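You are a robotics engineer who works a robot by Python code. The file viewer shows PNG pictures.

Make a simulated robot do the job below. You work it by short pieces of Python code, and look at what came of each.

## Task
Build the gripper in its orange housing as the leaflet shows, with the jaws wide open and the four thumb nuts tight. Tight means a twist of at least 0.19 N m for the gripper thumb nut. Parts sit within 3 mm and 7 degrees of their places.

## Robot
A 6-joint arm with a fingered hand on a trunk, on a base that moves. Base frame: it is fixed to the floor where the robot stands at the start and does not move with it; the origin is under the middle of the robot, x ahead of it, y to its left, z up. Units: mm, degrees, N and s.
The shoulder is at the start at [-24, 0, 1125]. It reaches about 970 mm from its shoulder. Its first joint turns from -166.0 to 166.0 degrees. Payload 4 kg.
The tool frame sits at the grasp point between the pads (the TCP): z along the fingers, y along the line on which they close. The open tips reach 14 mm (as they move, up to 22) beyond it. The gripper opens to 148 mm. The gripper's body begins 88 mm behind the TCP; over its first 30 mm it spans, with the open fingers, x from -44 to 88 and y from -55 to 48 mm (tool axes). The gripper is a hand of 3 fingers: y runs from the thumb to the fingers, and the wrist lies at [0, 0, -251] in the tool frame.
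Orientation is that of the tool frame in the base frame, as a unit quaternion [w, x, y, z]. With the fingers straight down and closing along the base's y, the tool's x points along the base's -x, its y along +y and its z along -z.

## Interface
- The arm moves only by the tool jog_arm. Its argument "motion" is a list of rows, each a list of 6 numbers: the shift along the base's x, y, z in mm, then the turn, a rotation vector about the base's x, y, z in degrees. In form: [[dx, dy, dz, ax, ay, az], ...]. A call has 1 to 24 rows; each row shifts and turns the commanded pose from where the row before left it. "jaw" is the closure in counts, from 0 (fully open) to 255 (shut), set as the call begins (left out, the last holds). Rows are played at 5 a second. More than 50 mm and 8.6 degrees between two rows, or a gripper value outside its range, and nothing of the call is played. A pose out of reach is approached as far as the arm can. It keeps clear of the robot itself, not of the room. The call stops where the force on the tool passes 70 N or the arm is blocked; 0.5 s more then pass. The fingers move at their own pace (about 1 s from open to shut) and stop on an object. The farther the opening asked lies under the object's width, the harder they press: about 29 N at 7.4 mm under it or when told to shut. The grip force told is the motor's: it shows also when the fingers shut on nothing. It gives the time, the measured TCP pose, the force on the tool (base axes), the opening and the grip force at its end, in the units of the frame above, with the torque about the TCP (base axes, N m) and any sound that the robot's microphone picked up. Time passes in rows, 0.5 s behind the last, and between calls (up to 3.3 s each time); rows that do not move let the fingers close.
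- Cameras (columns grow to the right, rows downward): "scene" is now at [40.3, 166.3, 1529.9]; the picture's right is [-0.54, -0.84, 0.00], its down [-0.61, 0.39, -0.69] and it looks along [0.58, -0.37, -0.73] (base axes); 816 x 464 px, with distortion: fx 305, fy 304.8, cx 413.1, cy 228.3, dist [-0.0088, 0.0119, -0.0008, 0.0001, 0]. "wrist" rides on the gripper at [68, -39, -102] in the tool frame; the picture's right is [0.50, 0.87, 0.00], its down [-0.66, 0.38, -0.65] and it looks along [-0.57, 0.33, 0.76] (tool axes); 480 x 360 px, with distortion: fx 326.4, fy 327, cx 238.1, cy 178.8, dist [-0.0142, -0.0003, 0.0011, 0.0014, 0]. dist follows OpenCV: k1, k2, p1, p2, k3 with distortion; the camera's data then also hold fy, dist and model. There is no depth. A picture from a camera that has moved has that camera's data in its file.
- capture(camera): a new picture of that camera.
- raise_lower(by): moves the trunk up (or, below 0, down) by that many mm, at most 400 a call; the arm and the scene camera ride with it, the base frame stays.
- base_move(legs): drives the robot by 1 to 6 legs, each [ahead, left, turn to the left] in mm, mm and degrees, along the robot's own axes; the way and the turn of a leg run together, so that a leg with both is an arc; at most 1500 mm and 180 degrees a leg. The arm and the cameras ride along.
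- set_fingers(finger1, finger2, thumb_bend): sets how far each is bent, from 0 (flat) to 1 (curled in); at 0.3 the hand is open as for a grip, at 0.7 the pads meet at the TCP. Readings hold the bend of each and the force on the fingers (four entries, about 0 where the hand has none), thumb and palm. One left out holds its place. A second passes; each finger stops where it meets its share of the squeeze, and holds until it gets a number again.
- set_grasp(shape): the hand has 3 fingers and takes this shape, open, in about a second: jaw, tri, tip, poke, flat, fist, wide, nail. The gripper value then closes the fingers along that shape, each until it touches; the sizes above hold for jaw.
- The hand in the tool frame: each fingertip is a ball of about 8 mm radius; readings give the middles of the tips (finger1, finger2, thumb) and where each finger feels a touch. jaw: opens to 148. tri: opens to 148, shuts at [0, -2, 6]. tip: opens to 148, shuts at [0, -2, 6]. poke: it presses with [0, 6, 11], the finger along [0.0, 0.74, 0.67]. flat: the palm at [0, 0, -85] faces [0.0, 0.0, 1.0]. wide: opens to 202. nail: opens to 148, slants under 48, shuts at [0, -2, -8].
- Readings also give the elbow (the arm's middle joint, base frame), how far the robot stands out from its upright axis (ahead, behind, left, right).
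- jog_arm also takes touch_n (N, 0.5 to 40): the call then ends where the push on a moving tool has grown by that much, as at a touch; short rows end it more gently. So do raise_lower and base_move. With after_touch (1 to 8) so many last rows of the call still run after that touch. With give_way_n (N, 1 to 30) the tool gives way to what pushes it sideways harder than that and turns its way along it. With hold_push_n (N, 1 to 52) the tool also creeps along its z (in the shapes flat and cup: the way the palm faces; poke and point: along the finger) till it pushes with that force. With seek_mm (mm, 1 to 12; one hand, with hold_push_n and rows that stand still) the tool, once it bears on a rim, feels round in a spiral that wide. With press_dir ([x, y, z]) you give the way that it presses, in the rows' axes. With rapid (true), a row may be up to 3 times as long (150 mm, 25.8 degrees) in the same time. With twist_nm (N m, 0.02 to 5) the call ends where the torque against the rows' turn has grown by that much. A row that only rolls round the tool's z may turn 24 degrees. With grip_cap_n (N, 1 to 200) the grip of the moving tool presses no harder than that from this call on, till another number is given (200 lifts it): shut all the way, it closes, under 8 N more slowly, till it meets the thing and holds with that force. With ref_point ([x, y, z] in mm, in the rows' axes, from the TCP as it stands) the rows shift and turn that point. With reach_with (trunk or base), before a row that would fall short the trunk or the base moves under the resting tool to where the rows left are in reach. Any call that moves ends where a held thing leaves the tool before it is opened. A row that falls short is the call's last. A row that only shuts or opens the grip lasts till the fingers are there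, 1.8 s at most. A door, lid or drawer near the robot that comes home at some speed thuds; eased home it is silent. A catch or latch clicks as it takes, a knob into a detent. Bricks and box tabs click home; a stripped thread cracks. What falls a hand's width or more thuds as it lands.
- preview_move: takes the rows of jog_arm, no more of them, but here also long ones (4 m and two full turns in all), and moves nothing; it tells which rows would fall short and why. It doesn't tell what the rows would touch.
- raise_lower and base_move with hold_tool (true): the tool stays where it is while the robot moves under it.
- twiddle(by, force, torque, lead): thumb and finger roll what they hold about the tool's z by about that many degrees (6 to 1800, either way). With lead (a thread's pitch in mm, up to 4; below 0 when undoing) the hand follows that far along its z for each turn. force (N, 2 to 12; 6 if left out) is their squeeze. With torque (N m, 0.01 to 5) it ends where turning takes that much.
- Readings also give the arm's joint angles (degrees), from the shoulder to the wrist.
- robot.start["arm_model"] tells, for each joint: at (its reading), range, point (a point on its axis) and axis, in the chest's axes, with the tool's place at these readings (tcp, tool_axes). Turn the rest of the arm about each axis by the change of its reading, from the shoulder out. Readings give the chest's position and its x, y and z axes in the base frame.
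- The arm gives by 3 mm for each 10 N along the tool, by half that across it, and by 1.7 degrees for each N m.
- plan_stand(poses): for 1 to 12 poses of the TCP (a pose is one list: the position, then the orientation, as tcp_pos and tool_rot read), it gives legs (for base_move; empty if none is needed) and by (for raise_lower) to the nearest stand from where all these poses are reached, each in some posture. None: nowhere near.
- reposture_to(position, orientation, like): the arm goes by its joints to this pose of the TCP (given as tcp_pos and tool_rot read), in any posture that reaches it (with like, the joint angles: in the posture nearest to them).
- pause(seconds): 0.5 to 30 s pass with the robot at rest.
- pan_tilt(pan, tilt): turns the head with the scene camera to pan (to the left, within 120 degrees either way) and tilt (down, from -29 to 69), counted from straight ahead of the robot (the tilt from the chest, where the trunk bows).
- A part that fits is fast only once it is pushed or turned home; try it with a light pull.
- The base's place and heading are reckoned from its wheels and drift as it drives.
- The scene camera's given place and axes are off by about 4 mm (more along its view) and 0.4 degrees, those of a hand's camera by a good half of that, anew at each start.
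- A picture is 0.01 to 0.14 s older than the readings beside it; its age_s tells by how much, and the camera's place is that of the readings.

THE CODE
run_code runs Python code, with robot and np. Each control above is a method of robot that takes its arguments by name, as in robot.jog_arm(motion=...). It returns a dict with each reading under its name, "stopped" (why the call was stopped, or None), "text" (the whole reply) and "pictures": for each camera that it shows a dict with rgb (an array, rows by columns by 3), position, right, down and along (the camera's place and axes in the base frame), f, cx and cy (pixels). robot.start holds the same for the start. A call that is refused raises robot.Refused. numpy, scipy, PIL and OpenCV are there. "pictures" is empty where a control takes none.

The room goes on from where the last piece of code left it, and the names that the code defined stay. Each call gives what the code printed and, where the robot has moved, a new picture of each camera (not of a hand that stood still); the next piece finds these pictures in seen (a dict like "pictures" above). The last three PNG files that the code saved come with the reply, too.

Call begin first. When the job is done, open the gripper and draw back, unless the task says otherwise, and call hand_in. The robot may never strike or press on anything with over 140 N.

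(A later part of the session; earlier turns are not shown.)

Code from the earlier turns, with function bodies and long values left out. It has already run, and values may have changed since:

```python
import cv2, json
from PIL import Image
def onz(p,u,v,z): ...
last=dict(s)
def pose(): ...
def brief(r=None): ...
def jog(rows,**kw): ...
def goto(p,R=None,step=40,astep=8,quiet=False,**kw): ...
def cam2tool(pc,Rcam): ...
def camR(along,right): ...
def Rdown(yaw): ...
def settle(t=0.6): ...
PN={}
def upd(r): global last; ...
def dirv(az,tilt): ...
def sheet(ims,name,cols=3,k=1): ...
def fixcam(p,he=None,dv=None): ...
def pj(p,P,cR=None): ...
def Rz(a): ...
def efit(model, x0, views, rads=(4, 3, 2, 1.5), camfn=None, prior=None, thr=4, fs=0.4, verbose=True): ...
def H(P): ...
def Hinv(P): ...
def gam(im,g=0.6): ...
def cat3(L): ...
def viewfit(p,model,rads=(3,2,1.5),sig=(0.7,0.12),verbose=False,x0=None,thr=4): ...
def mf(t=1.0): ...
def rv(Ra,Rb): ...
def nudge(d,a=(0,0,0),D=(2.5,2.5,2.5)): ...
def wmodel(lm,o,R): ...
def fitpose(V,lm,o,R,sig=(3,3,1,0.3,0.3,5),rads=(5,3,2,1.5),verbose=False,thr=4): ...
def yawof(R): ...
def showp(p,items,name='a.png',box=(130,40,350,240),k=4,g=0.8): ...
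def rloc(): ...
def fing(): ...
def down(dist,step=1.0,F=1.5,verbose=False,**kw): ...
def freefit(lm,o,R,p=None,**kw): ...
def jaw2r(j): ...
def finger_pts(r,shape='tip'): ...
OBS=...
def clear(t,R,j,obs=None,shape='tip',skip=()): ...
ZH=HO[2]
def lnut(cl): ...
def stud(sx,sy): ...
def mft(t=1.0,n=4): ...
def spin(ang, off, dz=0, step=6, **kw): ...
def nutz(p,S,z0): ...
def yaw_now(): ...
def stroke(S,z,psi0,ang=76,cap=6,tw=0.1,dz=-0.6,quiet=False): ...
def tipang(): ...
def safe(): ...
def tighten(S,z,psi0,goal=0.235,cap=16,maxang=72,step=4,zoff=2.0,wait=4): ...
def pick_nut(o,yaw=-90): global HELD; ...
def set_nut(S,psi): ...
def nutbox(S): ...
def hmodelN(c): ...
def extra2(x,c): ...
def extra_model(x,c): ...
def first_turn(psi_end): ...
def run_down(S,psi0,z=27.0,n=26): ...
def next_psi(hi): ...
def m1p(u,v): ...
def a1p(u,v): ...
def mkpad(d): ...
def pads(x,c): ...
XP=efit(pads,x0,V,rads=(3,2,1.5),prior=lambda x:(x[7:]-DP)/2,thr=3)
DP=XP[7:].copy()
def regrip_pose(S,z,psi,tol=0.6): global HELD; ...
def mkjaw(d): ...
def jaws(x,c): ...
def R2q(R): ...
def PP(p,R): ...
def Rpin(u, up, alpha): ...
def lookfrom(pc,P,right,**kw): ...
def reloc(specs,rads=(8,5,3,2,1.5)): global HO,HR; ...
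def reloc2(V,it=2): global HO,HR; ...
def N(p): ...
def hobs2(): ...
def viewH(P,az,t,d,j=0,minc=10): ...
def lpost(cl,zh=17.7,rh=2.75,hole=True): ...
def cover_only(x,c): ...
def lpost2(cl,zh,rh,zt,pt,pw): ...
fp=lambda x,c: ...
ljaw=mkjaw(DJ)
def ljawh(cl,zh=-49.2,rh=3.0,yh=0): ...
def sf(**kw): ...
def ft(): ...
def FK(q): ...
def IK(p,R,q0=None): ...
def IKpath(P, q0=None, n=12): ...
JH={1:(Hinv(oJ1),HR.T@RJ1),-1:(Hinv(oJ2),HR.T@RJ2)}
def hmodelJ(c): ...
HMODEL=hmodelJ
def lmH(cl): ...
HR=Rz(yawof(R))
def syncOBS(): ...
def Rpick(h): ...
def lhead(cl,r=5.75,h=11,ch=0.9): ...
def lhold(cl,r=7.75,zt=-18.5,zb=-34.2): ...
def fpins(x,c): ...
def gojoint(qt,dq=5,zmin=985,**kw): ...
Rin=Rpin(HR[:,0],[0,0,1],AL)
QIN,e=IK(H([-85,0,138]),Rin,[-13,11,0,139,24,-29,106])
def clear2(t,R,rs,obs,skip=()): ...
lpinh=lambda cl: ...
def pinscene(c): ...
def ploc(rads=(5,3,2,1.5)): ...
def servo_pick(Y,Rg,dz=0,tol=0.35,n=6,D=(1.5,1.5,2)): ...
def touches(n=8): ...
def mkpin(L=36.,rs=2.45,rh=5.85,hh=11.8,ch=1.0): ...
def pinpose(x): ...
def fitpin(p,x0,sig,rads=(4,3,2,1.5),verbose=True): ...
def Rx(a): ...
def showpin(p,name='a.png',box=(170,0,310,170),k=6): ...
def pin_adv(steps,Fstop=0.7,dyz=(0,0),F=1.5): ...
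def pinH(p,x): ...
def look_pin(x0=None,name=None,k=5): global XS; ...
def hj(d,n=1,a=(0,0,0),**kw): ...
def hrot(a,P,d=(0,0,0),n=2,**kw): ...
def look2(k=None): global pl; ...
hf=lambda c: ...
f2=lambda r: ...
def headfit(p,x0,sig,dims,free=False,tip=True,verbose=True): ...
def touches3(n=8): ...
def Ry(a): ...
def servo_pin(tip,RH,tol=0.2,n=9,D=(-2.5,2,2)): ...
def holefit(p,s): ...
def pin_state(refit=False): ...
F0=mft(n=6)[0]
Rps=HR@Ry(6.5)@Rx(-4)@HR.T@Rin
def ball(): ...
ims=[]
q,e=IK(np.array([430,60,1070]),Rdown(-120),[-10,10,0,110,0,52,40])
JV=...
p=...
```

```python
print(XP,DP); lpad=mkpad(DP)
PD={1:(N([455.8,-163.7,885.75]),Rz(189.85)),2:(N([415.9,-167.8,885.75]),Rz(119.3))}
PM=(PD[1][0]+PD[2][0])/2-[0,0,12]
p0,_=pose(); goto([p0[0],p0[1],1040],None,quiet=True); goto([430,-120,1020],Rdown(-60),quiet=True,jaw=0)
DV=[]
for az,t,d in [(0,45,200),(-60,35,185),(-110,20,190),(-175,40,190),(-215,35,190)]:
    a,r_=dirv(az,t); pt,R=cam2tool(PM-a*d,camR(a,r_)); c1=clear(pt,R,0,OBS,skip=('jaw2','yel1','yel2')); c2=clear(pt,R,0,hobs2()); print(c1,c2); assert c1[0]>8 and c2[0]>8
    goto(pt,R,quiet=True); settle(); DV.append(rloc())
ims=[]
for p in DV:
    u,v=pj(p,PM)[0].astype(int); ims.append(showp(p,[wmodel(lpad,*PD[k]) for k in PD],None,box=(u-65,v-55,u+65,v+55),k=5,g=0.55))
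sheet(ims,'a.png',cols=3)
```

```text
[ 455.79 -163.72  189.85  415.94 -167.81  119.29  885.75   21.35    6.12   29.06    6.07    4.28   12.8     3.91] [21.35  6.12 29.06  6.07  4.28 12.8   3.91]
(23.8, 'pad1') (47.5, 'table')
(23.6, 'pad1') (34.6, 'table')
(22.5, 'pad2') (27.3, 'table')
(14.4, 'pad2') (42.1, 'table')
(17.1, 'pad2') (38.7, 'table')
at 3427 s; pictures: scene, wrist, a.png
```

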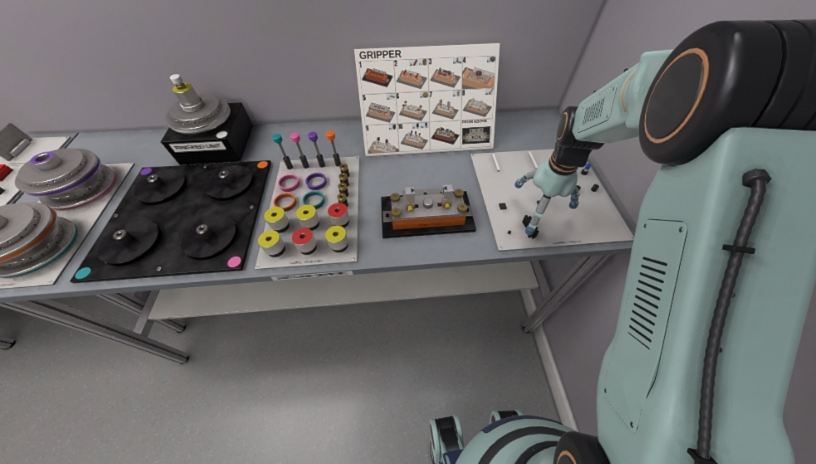

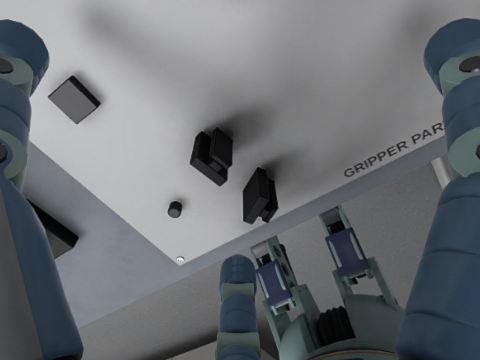

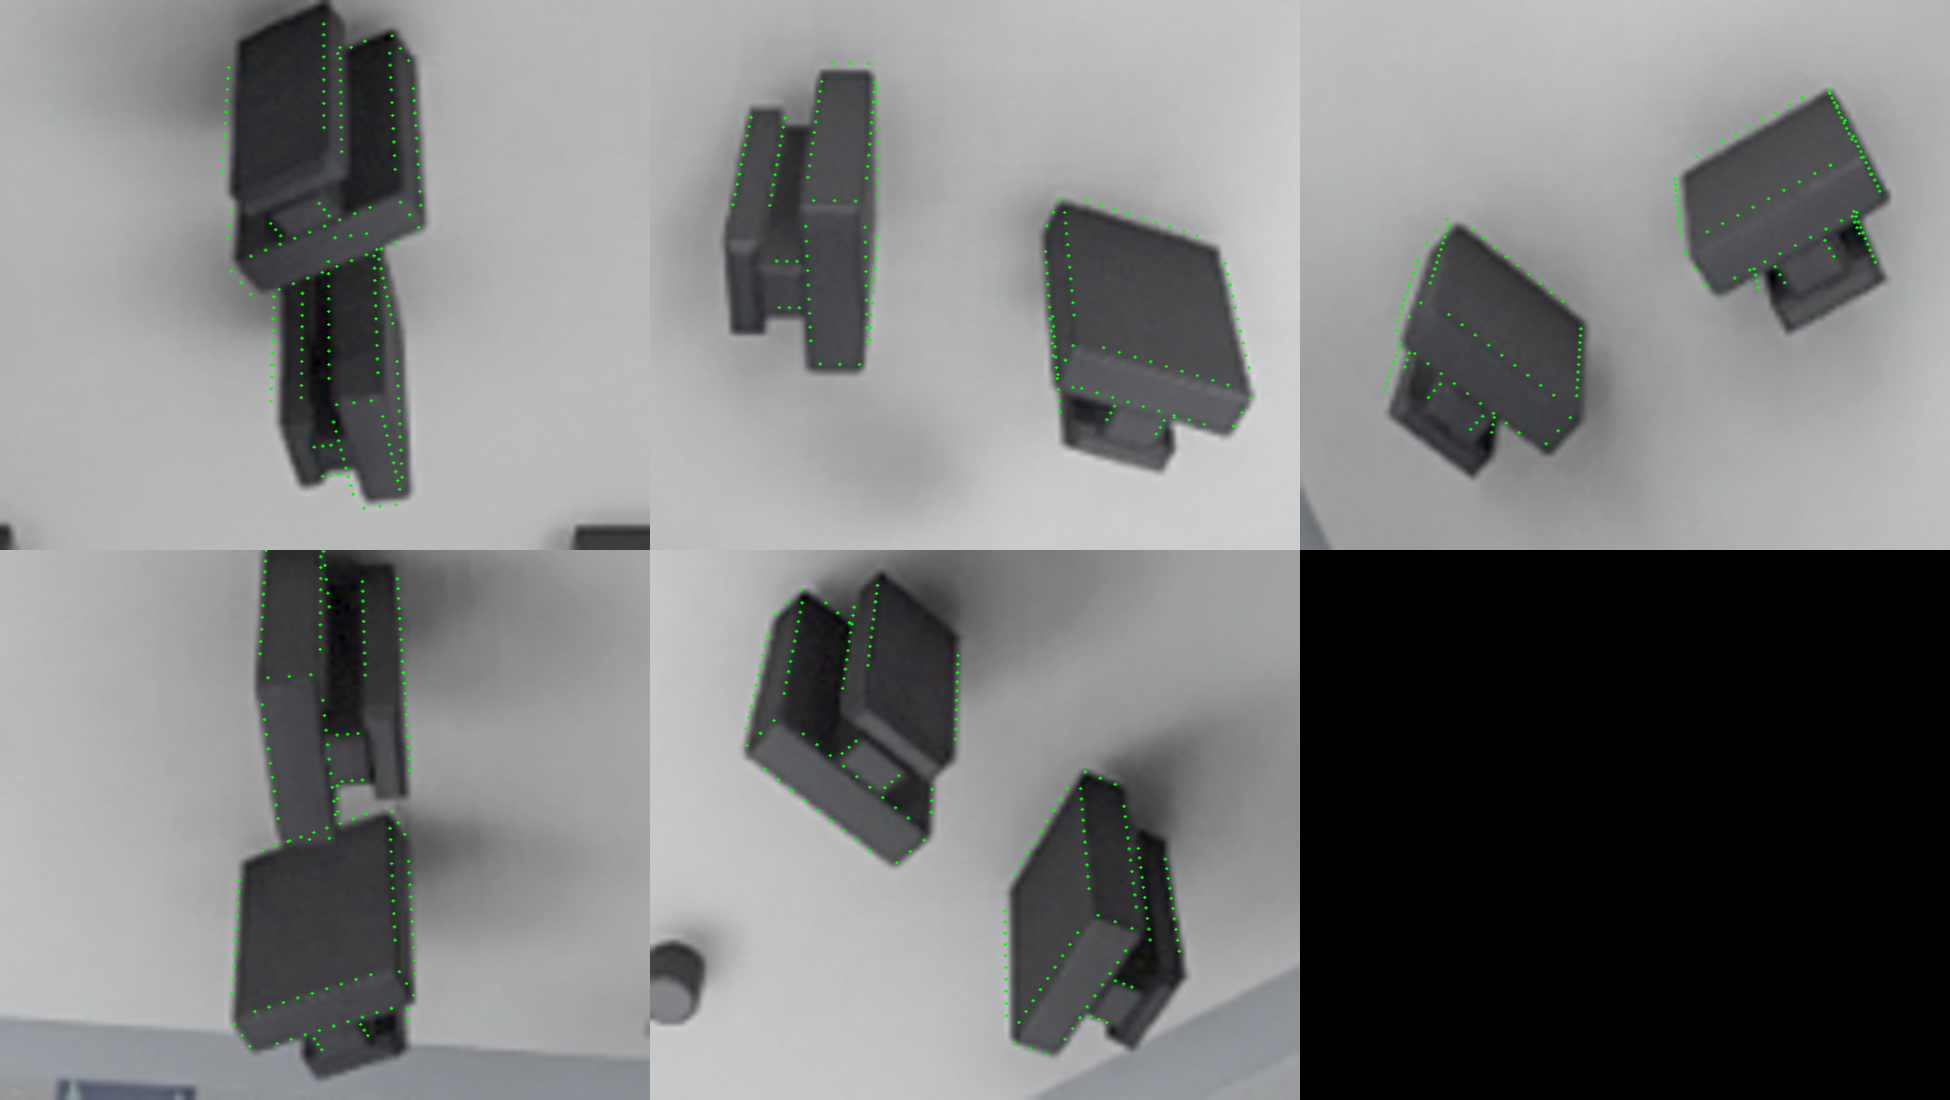

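```python
import inspect
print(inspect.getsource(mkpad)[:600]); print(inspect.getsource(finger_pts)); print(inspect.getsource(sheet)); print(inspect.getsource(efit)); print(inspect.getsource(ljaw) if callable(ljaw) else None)
print(DP, PD, len(DV), pose(), OBS.keys())
for k in (1,2):
    o,R=fitpose(DV,lpad,*PD[k],sig=(3,3,2,.3,.3,5))
    print(k,o,yawof(R) if 0 else np.degrees(np.arctan2(R[1,0],R[0,0])),R[:,2])
    PD[k]=(o,R)
ims=[]
for p in DV:
    uv=pj(p,np.array([(PD[1][0]+PD[2][0])/2-[0,0,10]]))[0]; 
    ims.append(showp(p,[wmodel(lpad,*PD[1]),wmodel(lpad,*PD[2])],None,(int(uv[0]-70),int(uv[1]-50),int(uv[0]+70),int(uv[1]+50)),k=5,g=0.6))
sheet(ims,'a.png') if 0 else None
print([i.shape for i in ims])
W=np.vstack([np.hstack(ims[:2]),np.hstack(ims[2:4]),np.hstack([ims[4],ims[4]*0])]); Image.fromarray(W).save('a.png')
```

```text
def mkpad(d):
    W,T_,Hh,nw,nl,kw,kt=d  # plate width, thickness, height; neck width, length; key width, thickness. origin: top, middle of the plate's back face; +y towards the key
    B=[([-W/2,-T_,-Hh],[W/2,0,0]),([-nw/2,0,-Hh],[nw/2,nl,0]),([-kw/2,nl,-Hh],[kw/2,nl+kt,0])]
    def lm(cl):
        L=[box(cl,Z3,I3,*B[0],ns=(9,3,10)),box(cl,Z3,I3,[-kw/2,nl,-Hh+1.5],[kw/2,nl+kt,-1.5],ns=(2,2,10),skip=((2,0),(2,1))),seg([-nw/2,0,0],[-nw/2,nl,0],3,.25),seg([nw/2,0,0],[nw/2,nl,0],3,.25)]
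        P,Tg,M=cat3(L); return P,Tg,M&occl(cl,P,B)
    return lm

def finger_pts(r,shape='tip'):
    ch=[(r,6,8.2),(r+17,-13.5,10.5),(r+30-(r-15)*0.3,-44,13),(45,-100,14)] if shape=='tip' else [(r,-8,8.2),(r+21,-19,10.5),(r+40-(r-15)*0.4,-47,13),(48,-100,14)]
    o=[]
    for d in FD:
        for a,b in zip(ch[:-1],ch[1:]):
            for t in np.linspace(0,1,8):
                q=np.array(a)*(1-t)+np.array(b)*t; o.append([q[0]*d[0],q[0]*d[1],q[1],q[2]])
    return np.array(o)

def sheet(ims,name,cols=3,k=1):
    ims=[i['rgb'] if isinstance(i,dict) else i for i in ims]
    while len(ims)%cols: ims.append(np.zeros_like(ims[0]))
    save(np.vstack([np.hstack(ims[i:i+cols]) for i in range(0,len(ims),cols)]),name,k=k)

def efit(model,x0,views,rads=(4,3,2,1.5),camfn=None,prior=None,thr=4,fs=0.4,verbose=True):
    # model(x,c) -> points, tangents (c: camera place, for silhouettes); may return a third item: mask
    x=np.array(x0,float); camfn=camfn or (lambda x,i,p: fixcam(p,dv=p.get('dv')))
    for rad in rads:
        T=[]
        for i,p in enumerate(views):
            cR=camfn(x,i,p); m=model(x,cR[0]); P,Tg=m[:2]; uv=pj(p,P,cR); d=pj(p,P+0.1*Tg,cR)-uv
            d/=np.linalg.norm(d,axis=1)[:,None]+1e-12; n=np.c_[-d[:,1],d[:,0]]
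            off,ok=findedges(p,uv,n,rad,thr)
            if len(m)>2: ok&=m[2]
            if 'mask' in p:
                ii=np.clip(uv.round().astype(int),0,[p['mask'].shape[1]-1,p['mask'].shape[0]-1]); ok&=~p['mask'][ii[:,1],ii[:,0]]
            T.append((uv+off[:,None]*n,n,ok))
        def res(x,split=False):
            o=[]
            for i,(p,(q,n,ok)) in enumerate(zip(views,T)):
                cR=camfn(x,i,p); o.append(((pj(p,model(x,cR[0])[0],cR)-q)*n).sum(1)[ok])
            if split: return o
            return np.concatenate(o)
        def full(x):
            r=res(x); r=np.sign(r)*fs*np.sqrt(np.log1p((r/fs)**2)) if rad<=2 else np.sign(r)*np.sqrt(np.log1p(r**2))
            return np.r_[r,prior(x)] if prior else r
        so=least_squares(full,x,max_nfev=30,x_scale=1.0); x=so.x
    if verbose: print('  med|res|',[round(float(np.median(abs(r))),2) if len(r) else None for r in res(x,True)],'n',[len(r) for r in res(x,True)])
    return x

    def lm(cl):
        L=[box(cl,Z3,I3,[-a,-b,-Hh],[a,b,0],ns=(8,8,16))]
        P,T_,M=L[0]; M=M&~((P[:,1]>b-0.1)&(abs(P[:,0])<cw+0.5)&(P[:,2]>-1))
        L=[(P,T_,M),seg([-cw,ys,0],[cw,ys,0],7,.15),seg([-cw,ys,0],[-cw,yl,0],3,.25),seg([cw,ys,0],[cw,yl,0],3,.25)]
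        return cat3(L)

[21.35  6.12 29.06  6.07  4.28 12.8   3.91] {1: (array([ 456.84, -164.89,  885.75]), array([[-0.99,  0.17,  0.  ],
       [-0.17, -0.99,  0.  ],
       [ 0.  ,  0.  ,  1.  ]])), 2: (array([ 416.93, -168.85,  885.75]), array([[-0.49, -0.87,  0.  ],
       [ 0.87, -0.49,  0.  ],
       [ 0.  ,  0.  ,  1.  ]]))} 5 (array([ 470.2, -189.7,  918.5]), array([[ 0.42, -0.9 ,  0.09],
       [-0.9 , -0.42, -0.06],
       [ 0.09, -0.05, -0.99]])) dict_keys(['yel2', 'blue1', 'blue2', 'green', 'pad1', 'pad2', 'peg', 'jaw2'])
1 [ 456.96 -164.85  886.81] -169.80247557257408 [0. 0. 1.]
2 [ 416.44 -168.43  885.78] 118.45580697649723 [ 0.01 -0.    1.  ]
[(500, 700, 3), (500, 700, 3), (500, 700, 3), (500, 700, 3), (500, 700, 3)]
at 3427 s; pictures: a.png
```

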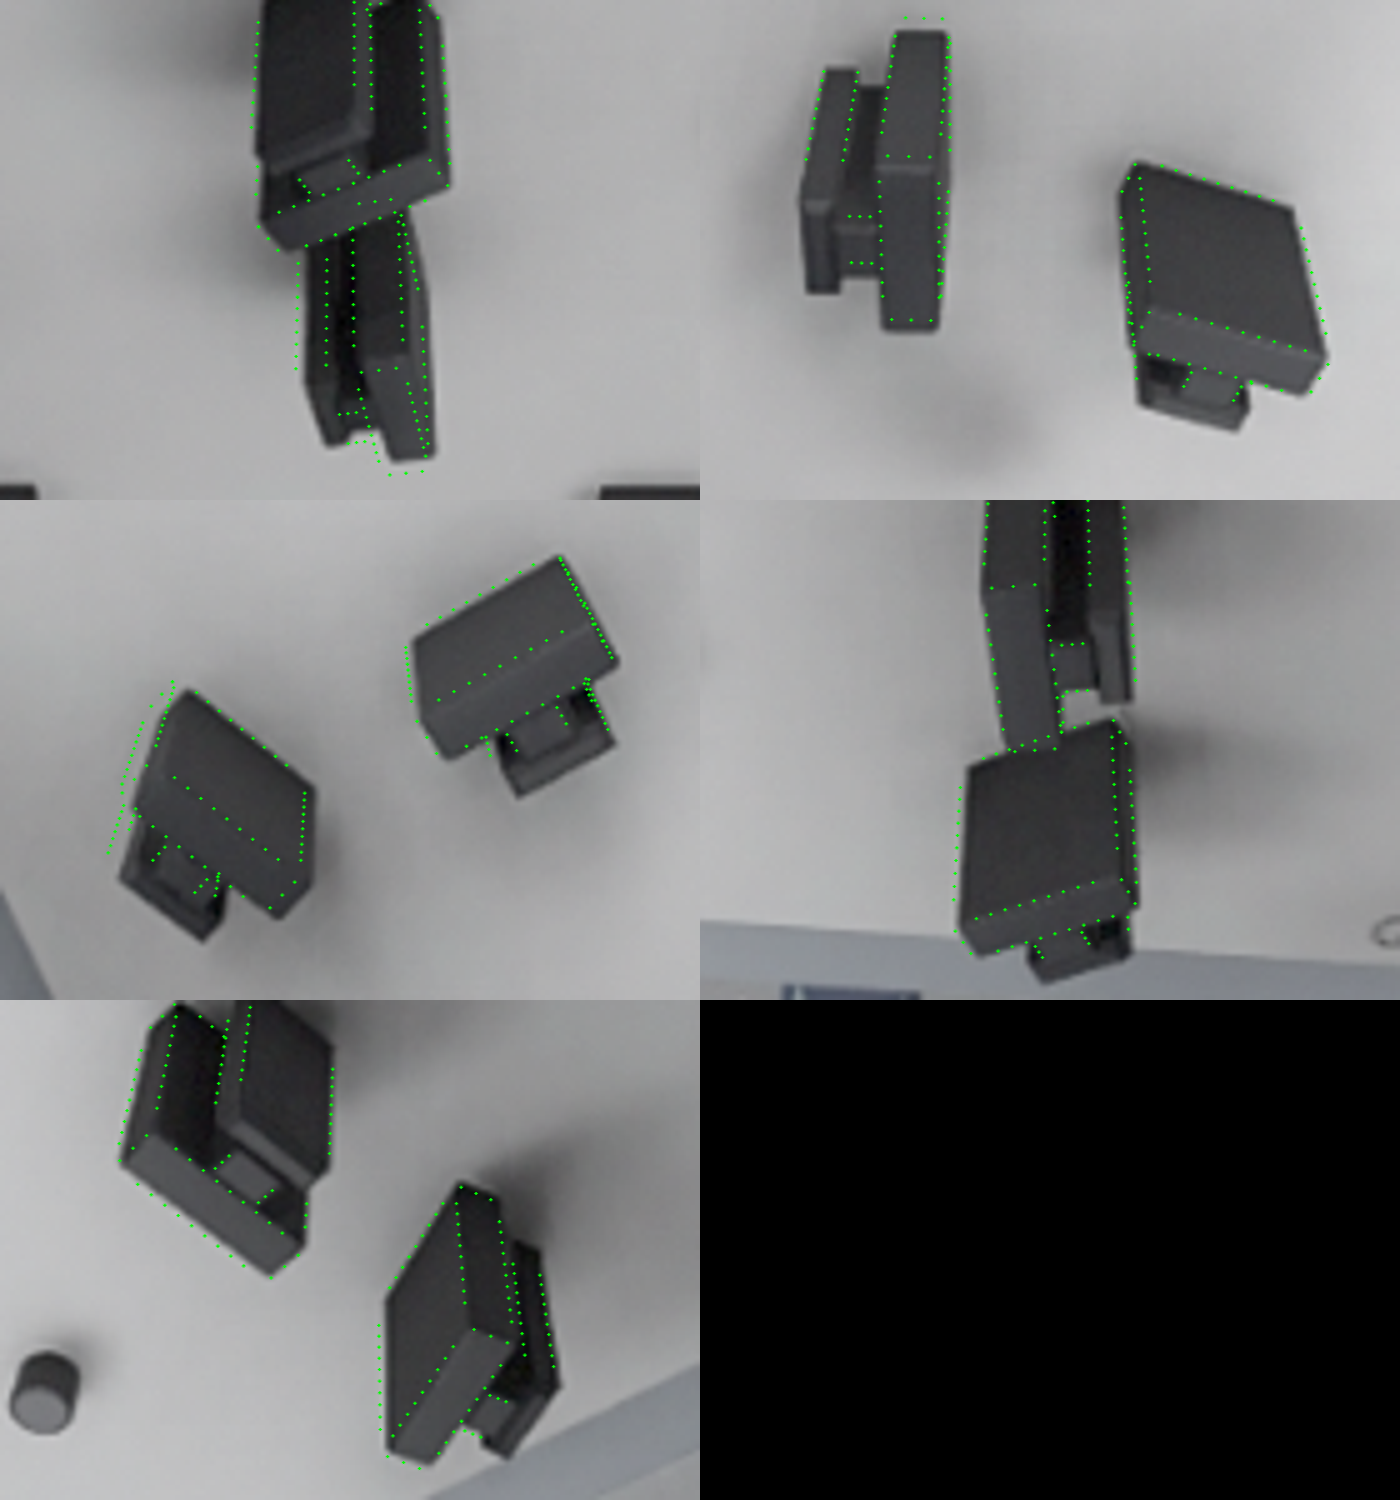

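```python
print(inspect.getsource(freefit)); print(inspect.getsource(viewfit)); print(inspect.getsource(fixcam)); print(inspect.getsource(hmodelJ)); print(type(PN), len(PN), [getattr(x,'shape',None) for x in (PN.values() if isinstance(PN,dict) else PN)])
L=list(PN.values()) if isinstance(PN,dict) else PN
im=[L[-2],L[-1]]
h=max(i.shape[0] for i in im)
Image.fromarray(np.hstack([np.pad(i,((0,h-i.shape[0]),(0,0),(0,0))) for i in im]).astype(np.uint8)).save('b.png')
```

```text
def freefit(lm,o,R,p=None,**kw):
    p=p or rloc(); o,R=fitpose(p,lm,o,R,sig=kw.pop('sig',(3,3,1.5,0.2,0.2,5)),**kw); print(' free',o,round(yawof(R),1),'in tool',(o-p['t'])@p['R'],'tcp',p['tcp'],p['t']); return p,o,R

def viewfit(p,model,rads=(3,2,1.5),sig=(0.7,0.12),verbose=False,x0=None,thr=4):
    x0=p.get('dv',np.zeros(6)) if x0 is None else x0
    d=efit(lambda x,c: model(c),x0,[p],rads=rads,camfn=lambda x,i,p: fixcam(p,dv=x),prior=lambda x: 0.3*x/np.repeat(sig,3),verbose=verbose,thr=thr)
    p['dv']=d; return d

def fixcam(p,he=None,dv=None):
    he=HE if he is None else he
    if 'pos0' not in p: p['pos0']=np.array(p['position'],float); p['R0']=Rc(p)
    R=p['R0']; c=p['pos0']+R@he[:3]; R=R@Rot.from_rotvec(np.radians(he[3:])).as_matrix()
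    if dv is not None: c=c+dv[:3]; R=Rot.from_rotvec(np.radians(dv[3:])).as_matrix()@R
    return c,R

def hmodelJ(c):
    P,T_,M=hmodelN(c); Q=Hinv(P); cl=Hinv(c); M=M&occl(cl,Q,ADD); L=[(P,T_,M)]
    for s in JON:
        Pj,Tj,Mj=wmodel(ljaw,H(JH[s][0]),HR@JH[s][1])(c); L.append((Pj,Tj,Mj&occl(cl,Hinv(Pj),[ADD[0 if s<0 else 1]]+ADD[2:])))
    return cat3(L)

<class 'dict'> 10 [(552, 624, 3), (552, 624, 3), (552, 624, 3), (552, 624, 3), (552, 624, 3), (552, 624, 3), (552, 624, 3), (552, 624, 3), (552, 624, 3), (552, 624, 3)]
at 3427 s; pictures: b.png
```

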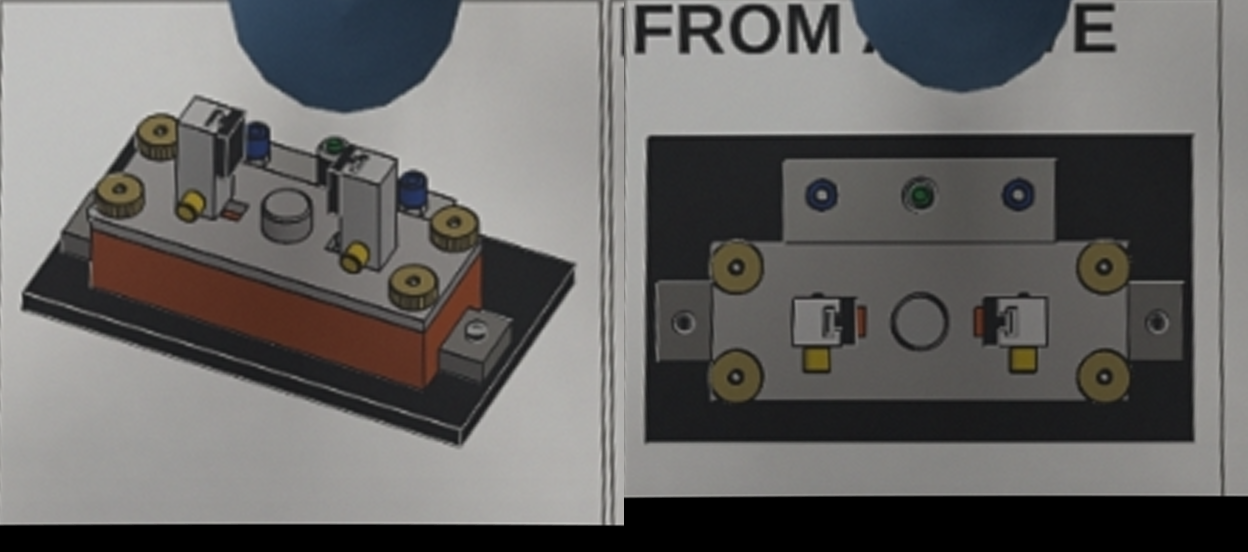

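```python
print(list(PN.keys()))
ks=list(PN.keys())
Image.fromarray(np.hstack([gam(PN[k],0.7) for k in ks[-4:-2]]).astype(np.uint8)).save('b.png')
def two(c): 
    return cat3([wmodel(lpad,*PD[1])(c),wmodel(lpad,*PD[2])(c)])
for it in range(3):
    for p in DV: viewfit(p,two,rads=(4,3,2,1.5),sig=(0.8,0.15))
    for k in (1,2):
        PD[k]=fitpose(DV,lpad,*PD[k],sig=(3,3,2,.1,.1,5),rads=(3,2,1.5))
    print([(PD[k][0],round(np.degrees(np.arctan2(PD[k][1][1,0],PD[k][1][0,0])),1)) for k in (1,2)])
print(np.array([p['dv'] for p in DV]))
ims=[]
for p in DV:
    uv=pj(p,np.array([(PD[1][0]+PD[2][0])/2-[0,0,10]]))[0]; 
    ims.append(showp(p,[wmodel(lpad,*PD[1]),wmodel(lpad,*PD[2])],None,(int(uv[0]-70),int(uv[1]-50),int(uv[0]+70),int(uv[1]+50)),k=5,g=0.6))
sheet(ims[:4],'a.png',cols=2)
```

```text
[(0, 1), (0, 2), (0, 3), (1, 3), (1, 2), (1, 0), (2, 0), (2, 1), (2, 2), (2, 3)]
[(array([ 456.9 , -164.78,  886.7 ]), np.float64(-170.1)), (array([ 416.51, -168.5 ,  885.89]), np.float64(118.8))]
[(array([ 456.82, -164.75,  886.53]), np.float64(-170.0)), (array([ 416.56, -168.55,  886.01]), np.float64(118.8))]
[(array([ 456.75, -164.72,  886.41]), np.float64(-169.9)), (array([ 416.62, -168.57,  886.12]), np.float64(118.9))]
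[[-1.85  0.7   0.82  0.12 -0.36 -0.65]
 [-0.73  0.67  0.33  0.09 -0.23 -0.13]
 [-0.41  0.64  0.36  0.05 -0.1  -0.64]
 [ 0.47 -0.97  0.14  0.08  0.08 -0.43]
 [-0.27 -0.22 -0.45  0.07  0.12 -0.37]]
at 3427 s; pictures: b.png, a.png
```

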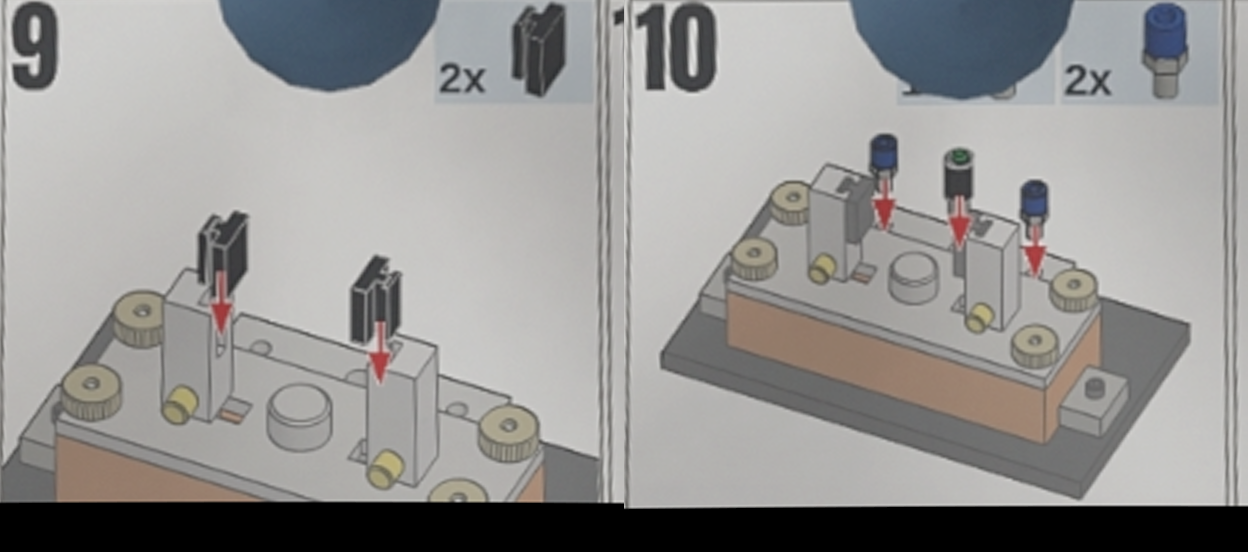

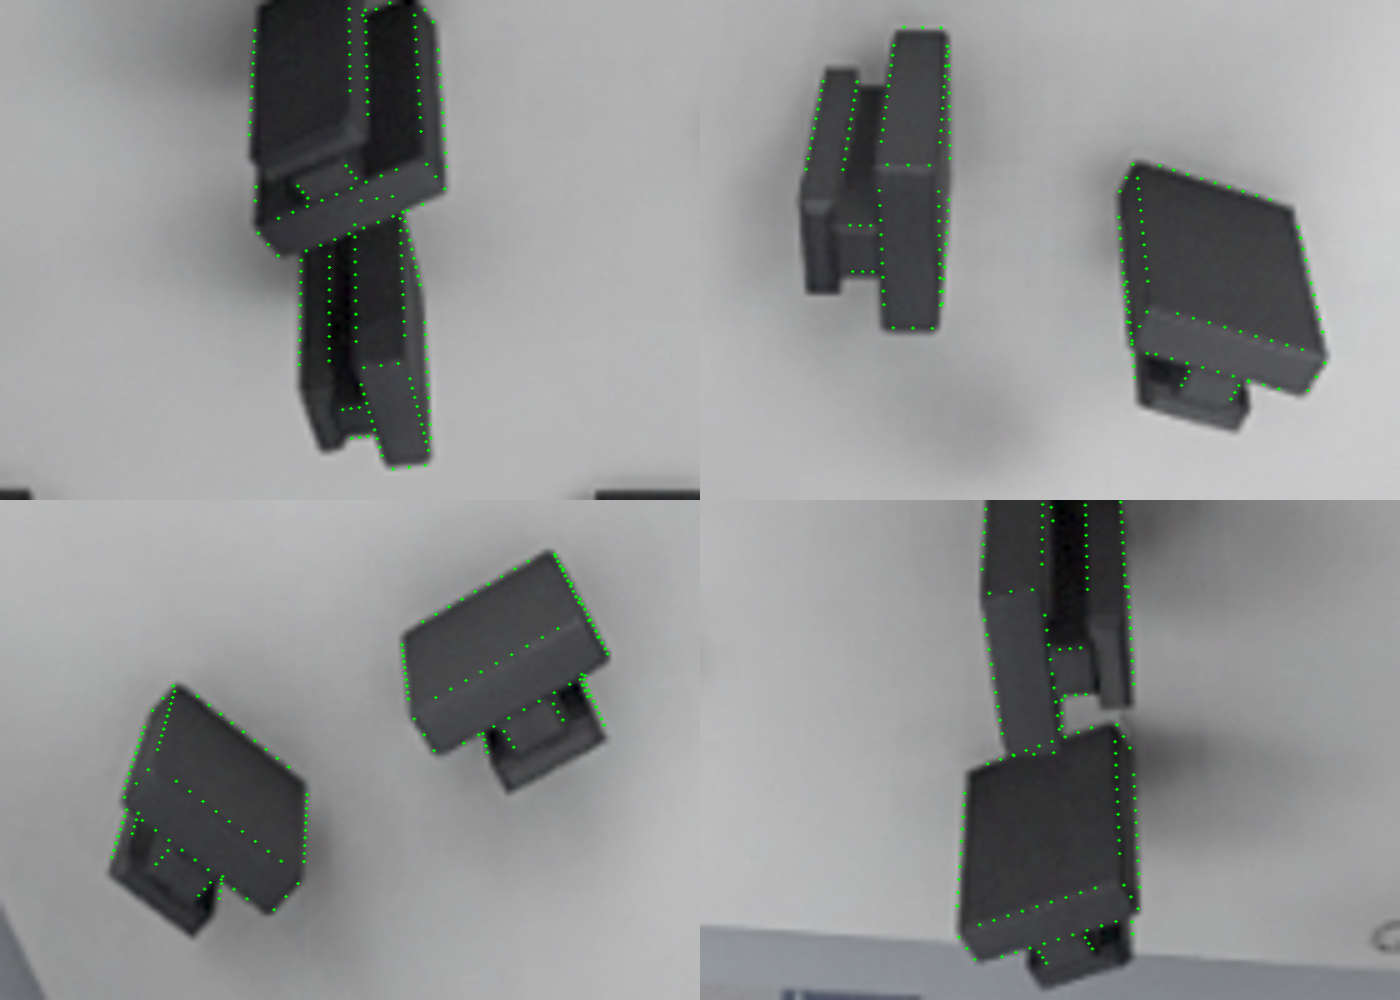

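```python
print(OBS)
def padpts(k):
    o,R=PD[k]; W,T_,Hh,nw,nl,kw,kt=DP
    xs=np.linspace(-1,1,12); L=[]
    for z in (0,-4,-8,-12):
        for x in xs: L+=[[x*W/2,0,z],[x*W/2,-T_,z],[x*W/2,-T_/2,z],[x*kw/2,nl+kt,z],[x*kw/2,nl,z]]
    return np.array(L)@R.T+o
def padclear(t,R,r,k):
    F=finger_pts(r); P=F[:,:3]@R.T+t; Q=padpts(k)
    return round(float((np.linalg.norm(P[:,None]-Q[None],axis=2)-F[:,3:4]).min()),1)
R1=Rdown(-169.9); ot0=np.array([0,0.8,1.0]); t1=PD[1][0]-R1@ot0
print(t1,jaw2r(210),[ (r,padclear(t1,R1,r,1),padclear(t1,R1,r,2)) for r in (19,20,21,22,24)])
p0,R0=pose(); goto([p0[0],p0[1],960],None,quiet=True)
goto(t1+[0,0,55],R1,jaw=210,grip_cap_n=5); goto(t1+[0,0,24],R1,step=10); settle()
p,o,R=freefit(lpad,*PD[1],sig=(3,3,0.5,.2,.2,3))
showp(p,[wmodel(lpad,o,R)],'a.png',(120,60,360,300),k=4,g=0.6)
```

```text
{'yel2': ('c', 560.1322053694657, -402.9381181643882, 5.9, 891.7), 'blue1': ('c', 630.4176777290209, -348.5770808748532, 9, 891), 'blue2': ('c', 630.2307778372822, -403.47676273577537, 9, 891), 'green': ('c', 700.3304606620849, -374.31523897822694, 10, 898), 'pad1': ('c', 456.8300072456799, -164.9074226465982, 11.5, 886), 'pad2': ('c', 416.9730280675356, -168.85604466069356, 11.5, 886), 'peg': ('c', 432.6140893343213, -114.30232675443962, 4.5, 867), 'jaw2': ('c', 701.353774458451, -314.1108826355793, 15.5, 915)}
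[ 456.61 -163.94  887.41] 21.058823529411768 [(19, 1.9, 2.5), (20, 2.8, 2.2), (21, 3.7, 2.1), (22, 4.6, 2.0), (24, 6.5, 1.8)]
t 3430.2 p [ 457.2 -163.1  943.6] z [0.003, -0.006, -1.0] y [0.177, -0.984, 0.006] F [0.9, 0.8, 0.6] T [-0.01, -0.03, 0.0] op 24.6 gf 0.1 stop None
t 3431.4 p [ 456.1 -165.2  911.5] z [-0.004, 0.002, -1.0] y [0.177, -0.984, -0.002] F [-0.4, 0.4, 0.3] T [0.0, 0.02, 0.02] op 25.2 gf 0.1 stop None
 free [ 457.62 -165.89  886.62] -168.7 in tool [ 1.78  0.39 23.84] tcp [ 456.1 -165.2  911.7] [ 455.89 -165.83  910.47]
at 3432 s; pictures: scene, wrist, a.png
```

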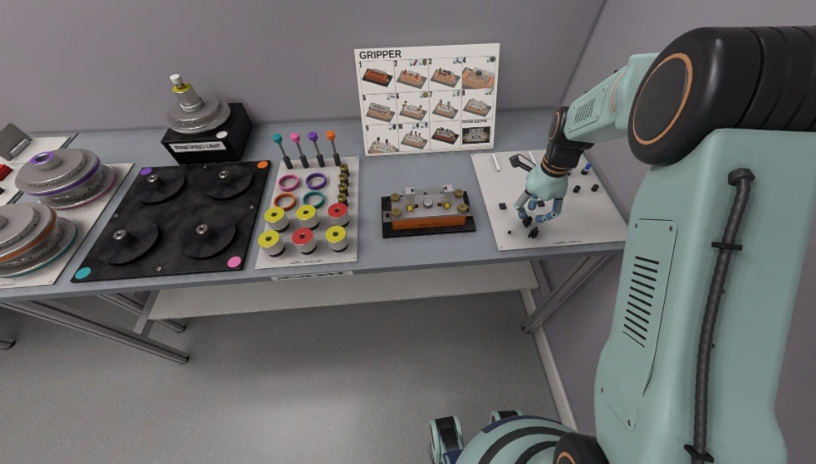

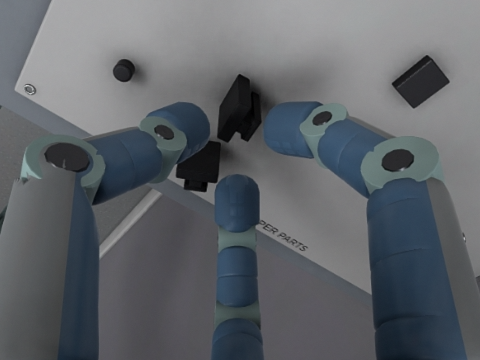

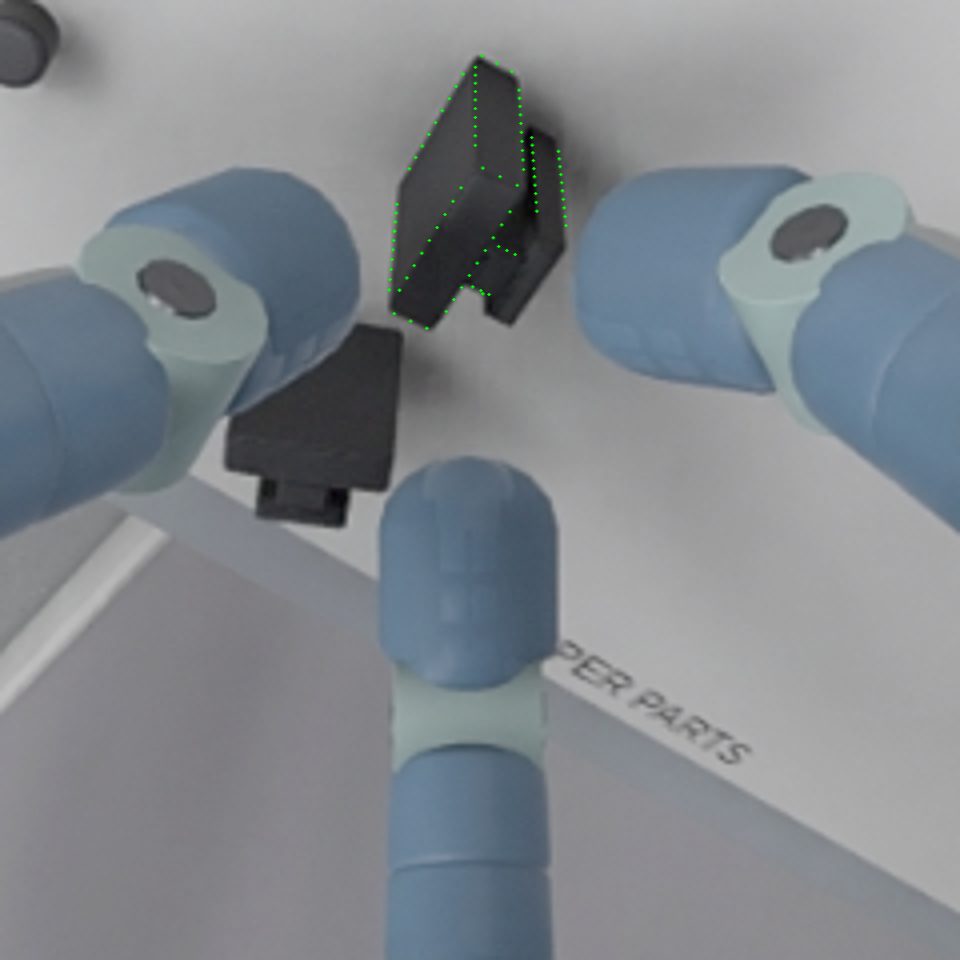

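```python
def servo_pad(k,ot=np.array([-0.3,0.8]),n=5,tol=0.45):
    o,R=PD[k]
    for i in range(n):
        p=rloc(); o,R=fitpose(p,lpad,o,R,sig=(3,3,0.3,.1,.1,3)); it=(o-p['t'])@p['R']
        yw=np.degrees(np.arctan2(R[1,0],R[0,0])); a=rv(Rdown(yw),p['R']); e=p['R']@np.r_[it[:2]-ot,0]
        print('  in tool',it,'yaw',round(yw,1),'a',a)
        if np.linalg.norm(e)<tol and abs(a).max()<1.2 or i==n-1: break
        nudge([e[0],e[1],0],np.where(abs(a)>0.6,a,0),D=(1.5,1.5,2.5))
    PD[k]=(o,R); return p,it
p,it=servo_pad(1)
r=down(12,F=1.5); brief(r); settle()
p=rloc(); o,R=fitpose(p,lpad,*PD[1],sig=(3,3,0.3,.1,.1,3)); print((o-p['t'])@p['R'],o)
showp(p,[wmodel(lpad,o,R)],'a.png',(120,60,360,300),k=4,g=0.6)
```

```text
  in tool [ 1.69  0.44 23.94] yaw -168.7 a [-0.02 -0.24  1.31]
  in tool [-1.2   0.85 23.98] yaw -168.6 a [-0.07 -0.25  0.06]
  in tool [-0.14  1.14 24.  ] yaw -168.6 a [-0.11 -0.26  0.  ]
t 3437.6 p [ 456.7 -165.5  898.8] z [-0.004, -0.0, -1.0] y [0.197, -0.98, -0.0] F [-0.4, 0.4, -0.8] T [0.0, -0.02, 0.0] op 25.2 gf 0.0 stop None
[ 0.82  0.58 11.83] [ 457.2  -164.76  886.98]
at 3438 s; pictures: scene, wrist, a.png
```

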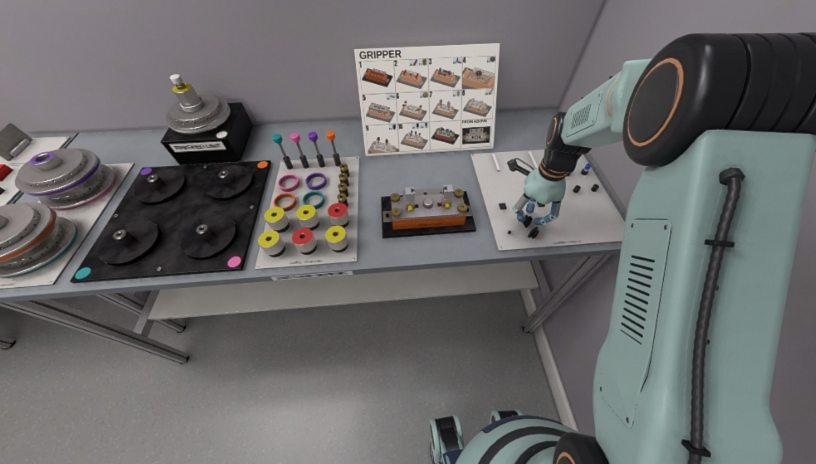

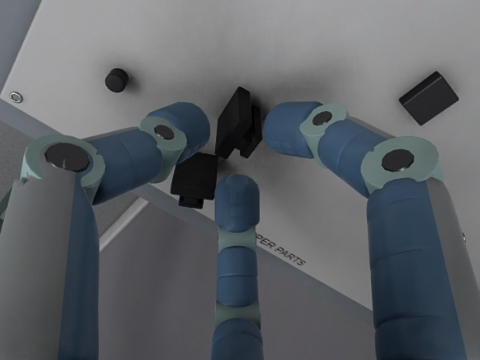

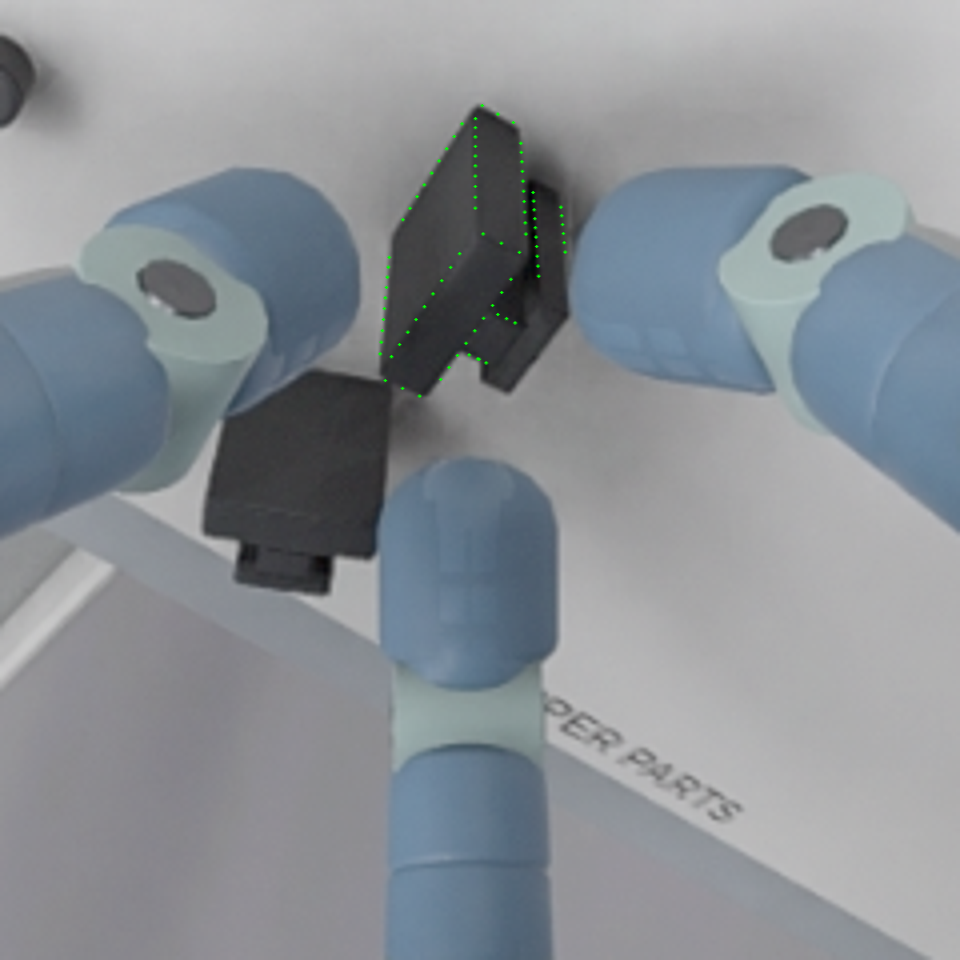

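```python
PD[1]=(o,R)
dd=p['R']@np.array([0.8,0,0])
r=jog([[dd[0]/10,dd[1]/10,-1.0,0,0,0]]*10,touch_n=1.5); brief(r); settle()
p=rloc(); o,R=fitpose(p,lpad,*PD[1],sig=(3,3,0.3,.1,.1,3)); print((o-p['t'])@p['R'],o); PD[1]=(o,R); fing()
o2,R2=fitpose(p,lpad,*PD[2],sig=(3,3,0.3,.1,.1,3)); print(o2,PD[2][0])
showp(p,[wmodel(lpad,o,R),wmodel(lpad,o2,R2)],'a.png',(120,60,360,300),k=4,g=0.6)
```

```text
t 3440.4 p [ 457.3 -164.8  889.7] z [-0.004, -0.0, -1.0] y [0.197, -0.98, -0.0] F [0.2, 0.3, 0.0] T [-0.02, 0.0, -0.02] op 25.2 gf 0.0 stop None
[-0.05  0.83  1.62] [ 457.18 -164.15  886.91]
   op 25.2 gf 0.1 ff [0.0, 0.1, 0.0, 0.0, 0.1, 0.0] tips [[18.2, 10.4, 6.2], [-17.9, 10.9, 6.3], [-0.3, -21.0, 5.7]] touch [None, [-6.4, 4.8, 13.4], None]
[ 416.99 -168.66  886.07] [ 416.62 -168.57  886.12]
at 3441 s; pictures: scene, wrist, a.png
```

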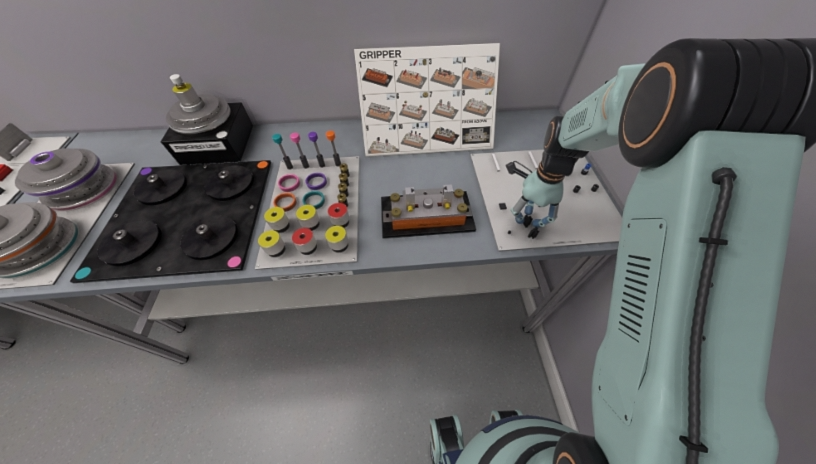

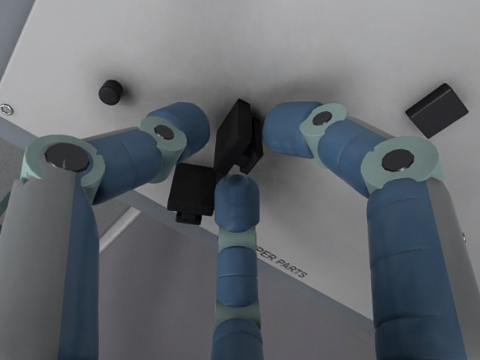

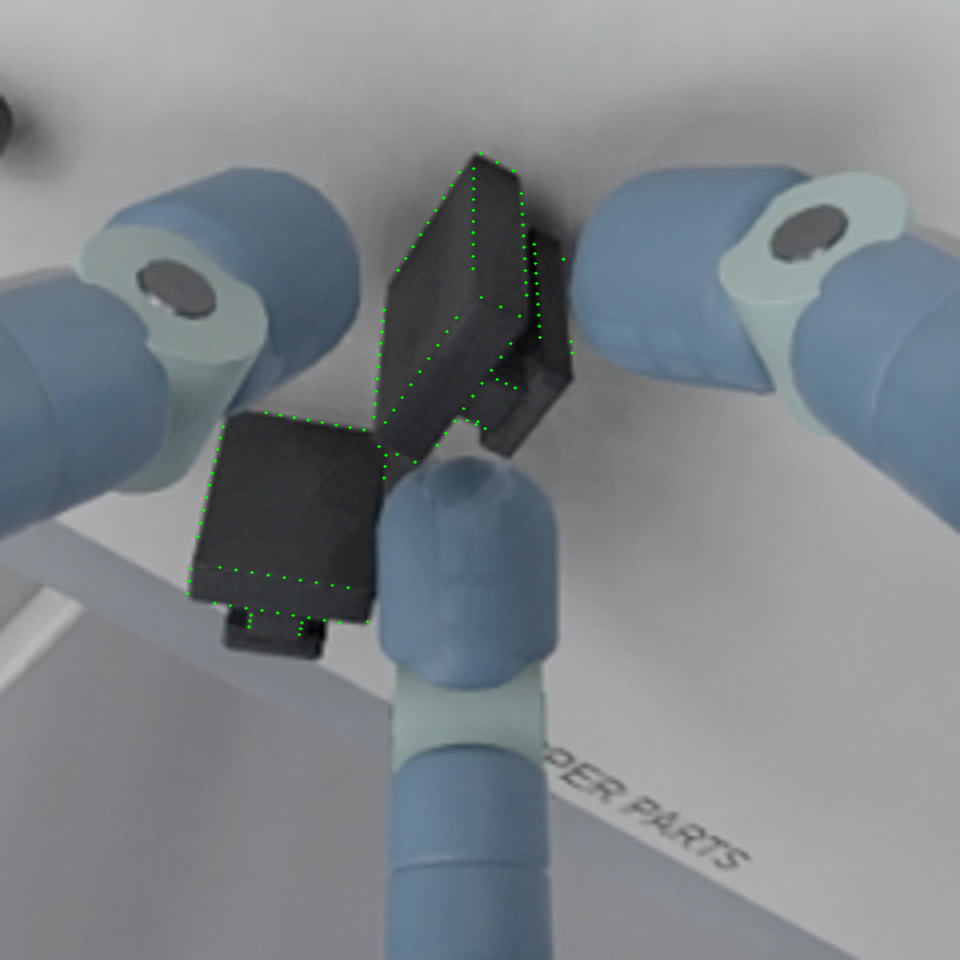

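```python
mf(0.5); fing()
b=lambda r: 0.3+(82-r)/185
sf(finger1=b(18.5),finger2=b(18.5),thumb_bend=b(15.3)); fing()
p=rloc(); o,R=fitpose(p,lpad,*PD[1],sig=(3,3,0.3,.5,.5,3)); print((o-p['t'])@p['R'],o,R[:,2])
showp(p,[wmodel(lpad,o,R)],'a.png',(160,70,320,230),k=6,g=0.6)
```

```text
op 25.2 gf 0.1 ff [0.1, 0.0, 0.0, 0.0, 0.0, 0.0] tips [[18.2, 10.4, 6.2], [-17.9, 10.9, 6.3], [-0.3, -21.0, 5.7]] touch [None, [-6.4, 4.8, 13.4], None]
   op 15.5 gf 0.1 ff [0.0, 0.0, 0.0, 0.1, 0.0, 0.0] tips [[16.6, 9.8, 6.0], [-15.7, 9.1, 6.3], [-0.4, -16.5, 6.3]] touch [None, [-6.4, 4.8, 13.4], None]
[-0.16  1.    1.38] [ 457.1  -164.35  887.15] [-0. -0.  1.]
at 3442 s; pictures: scene, wrist, a.png
```

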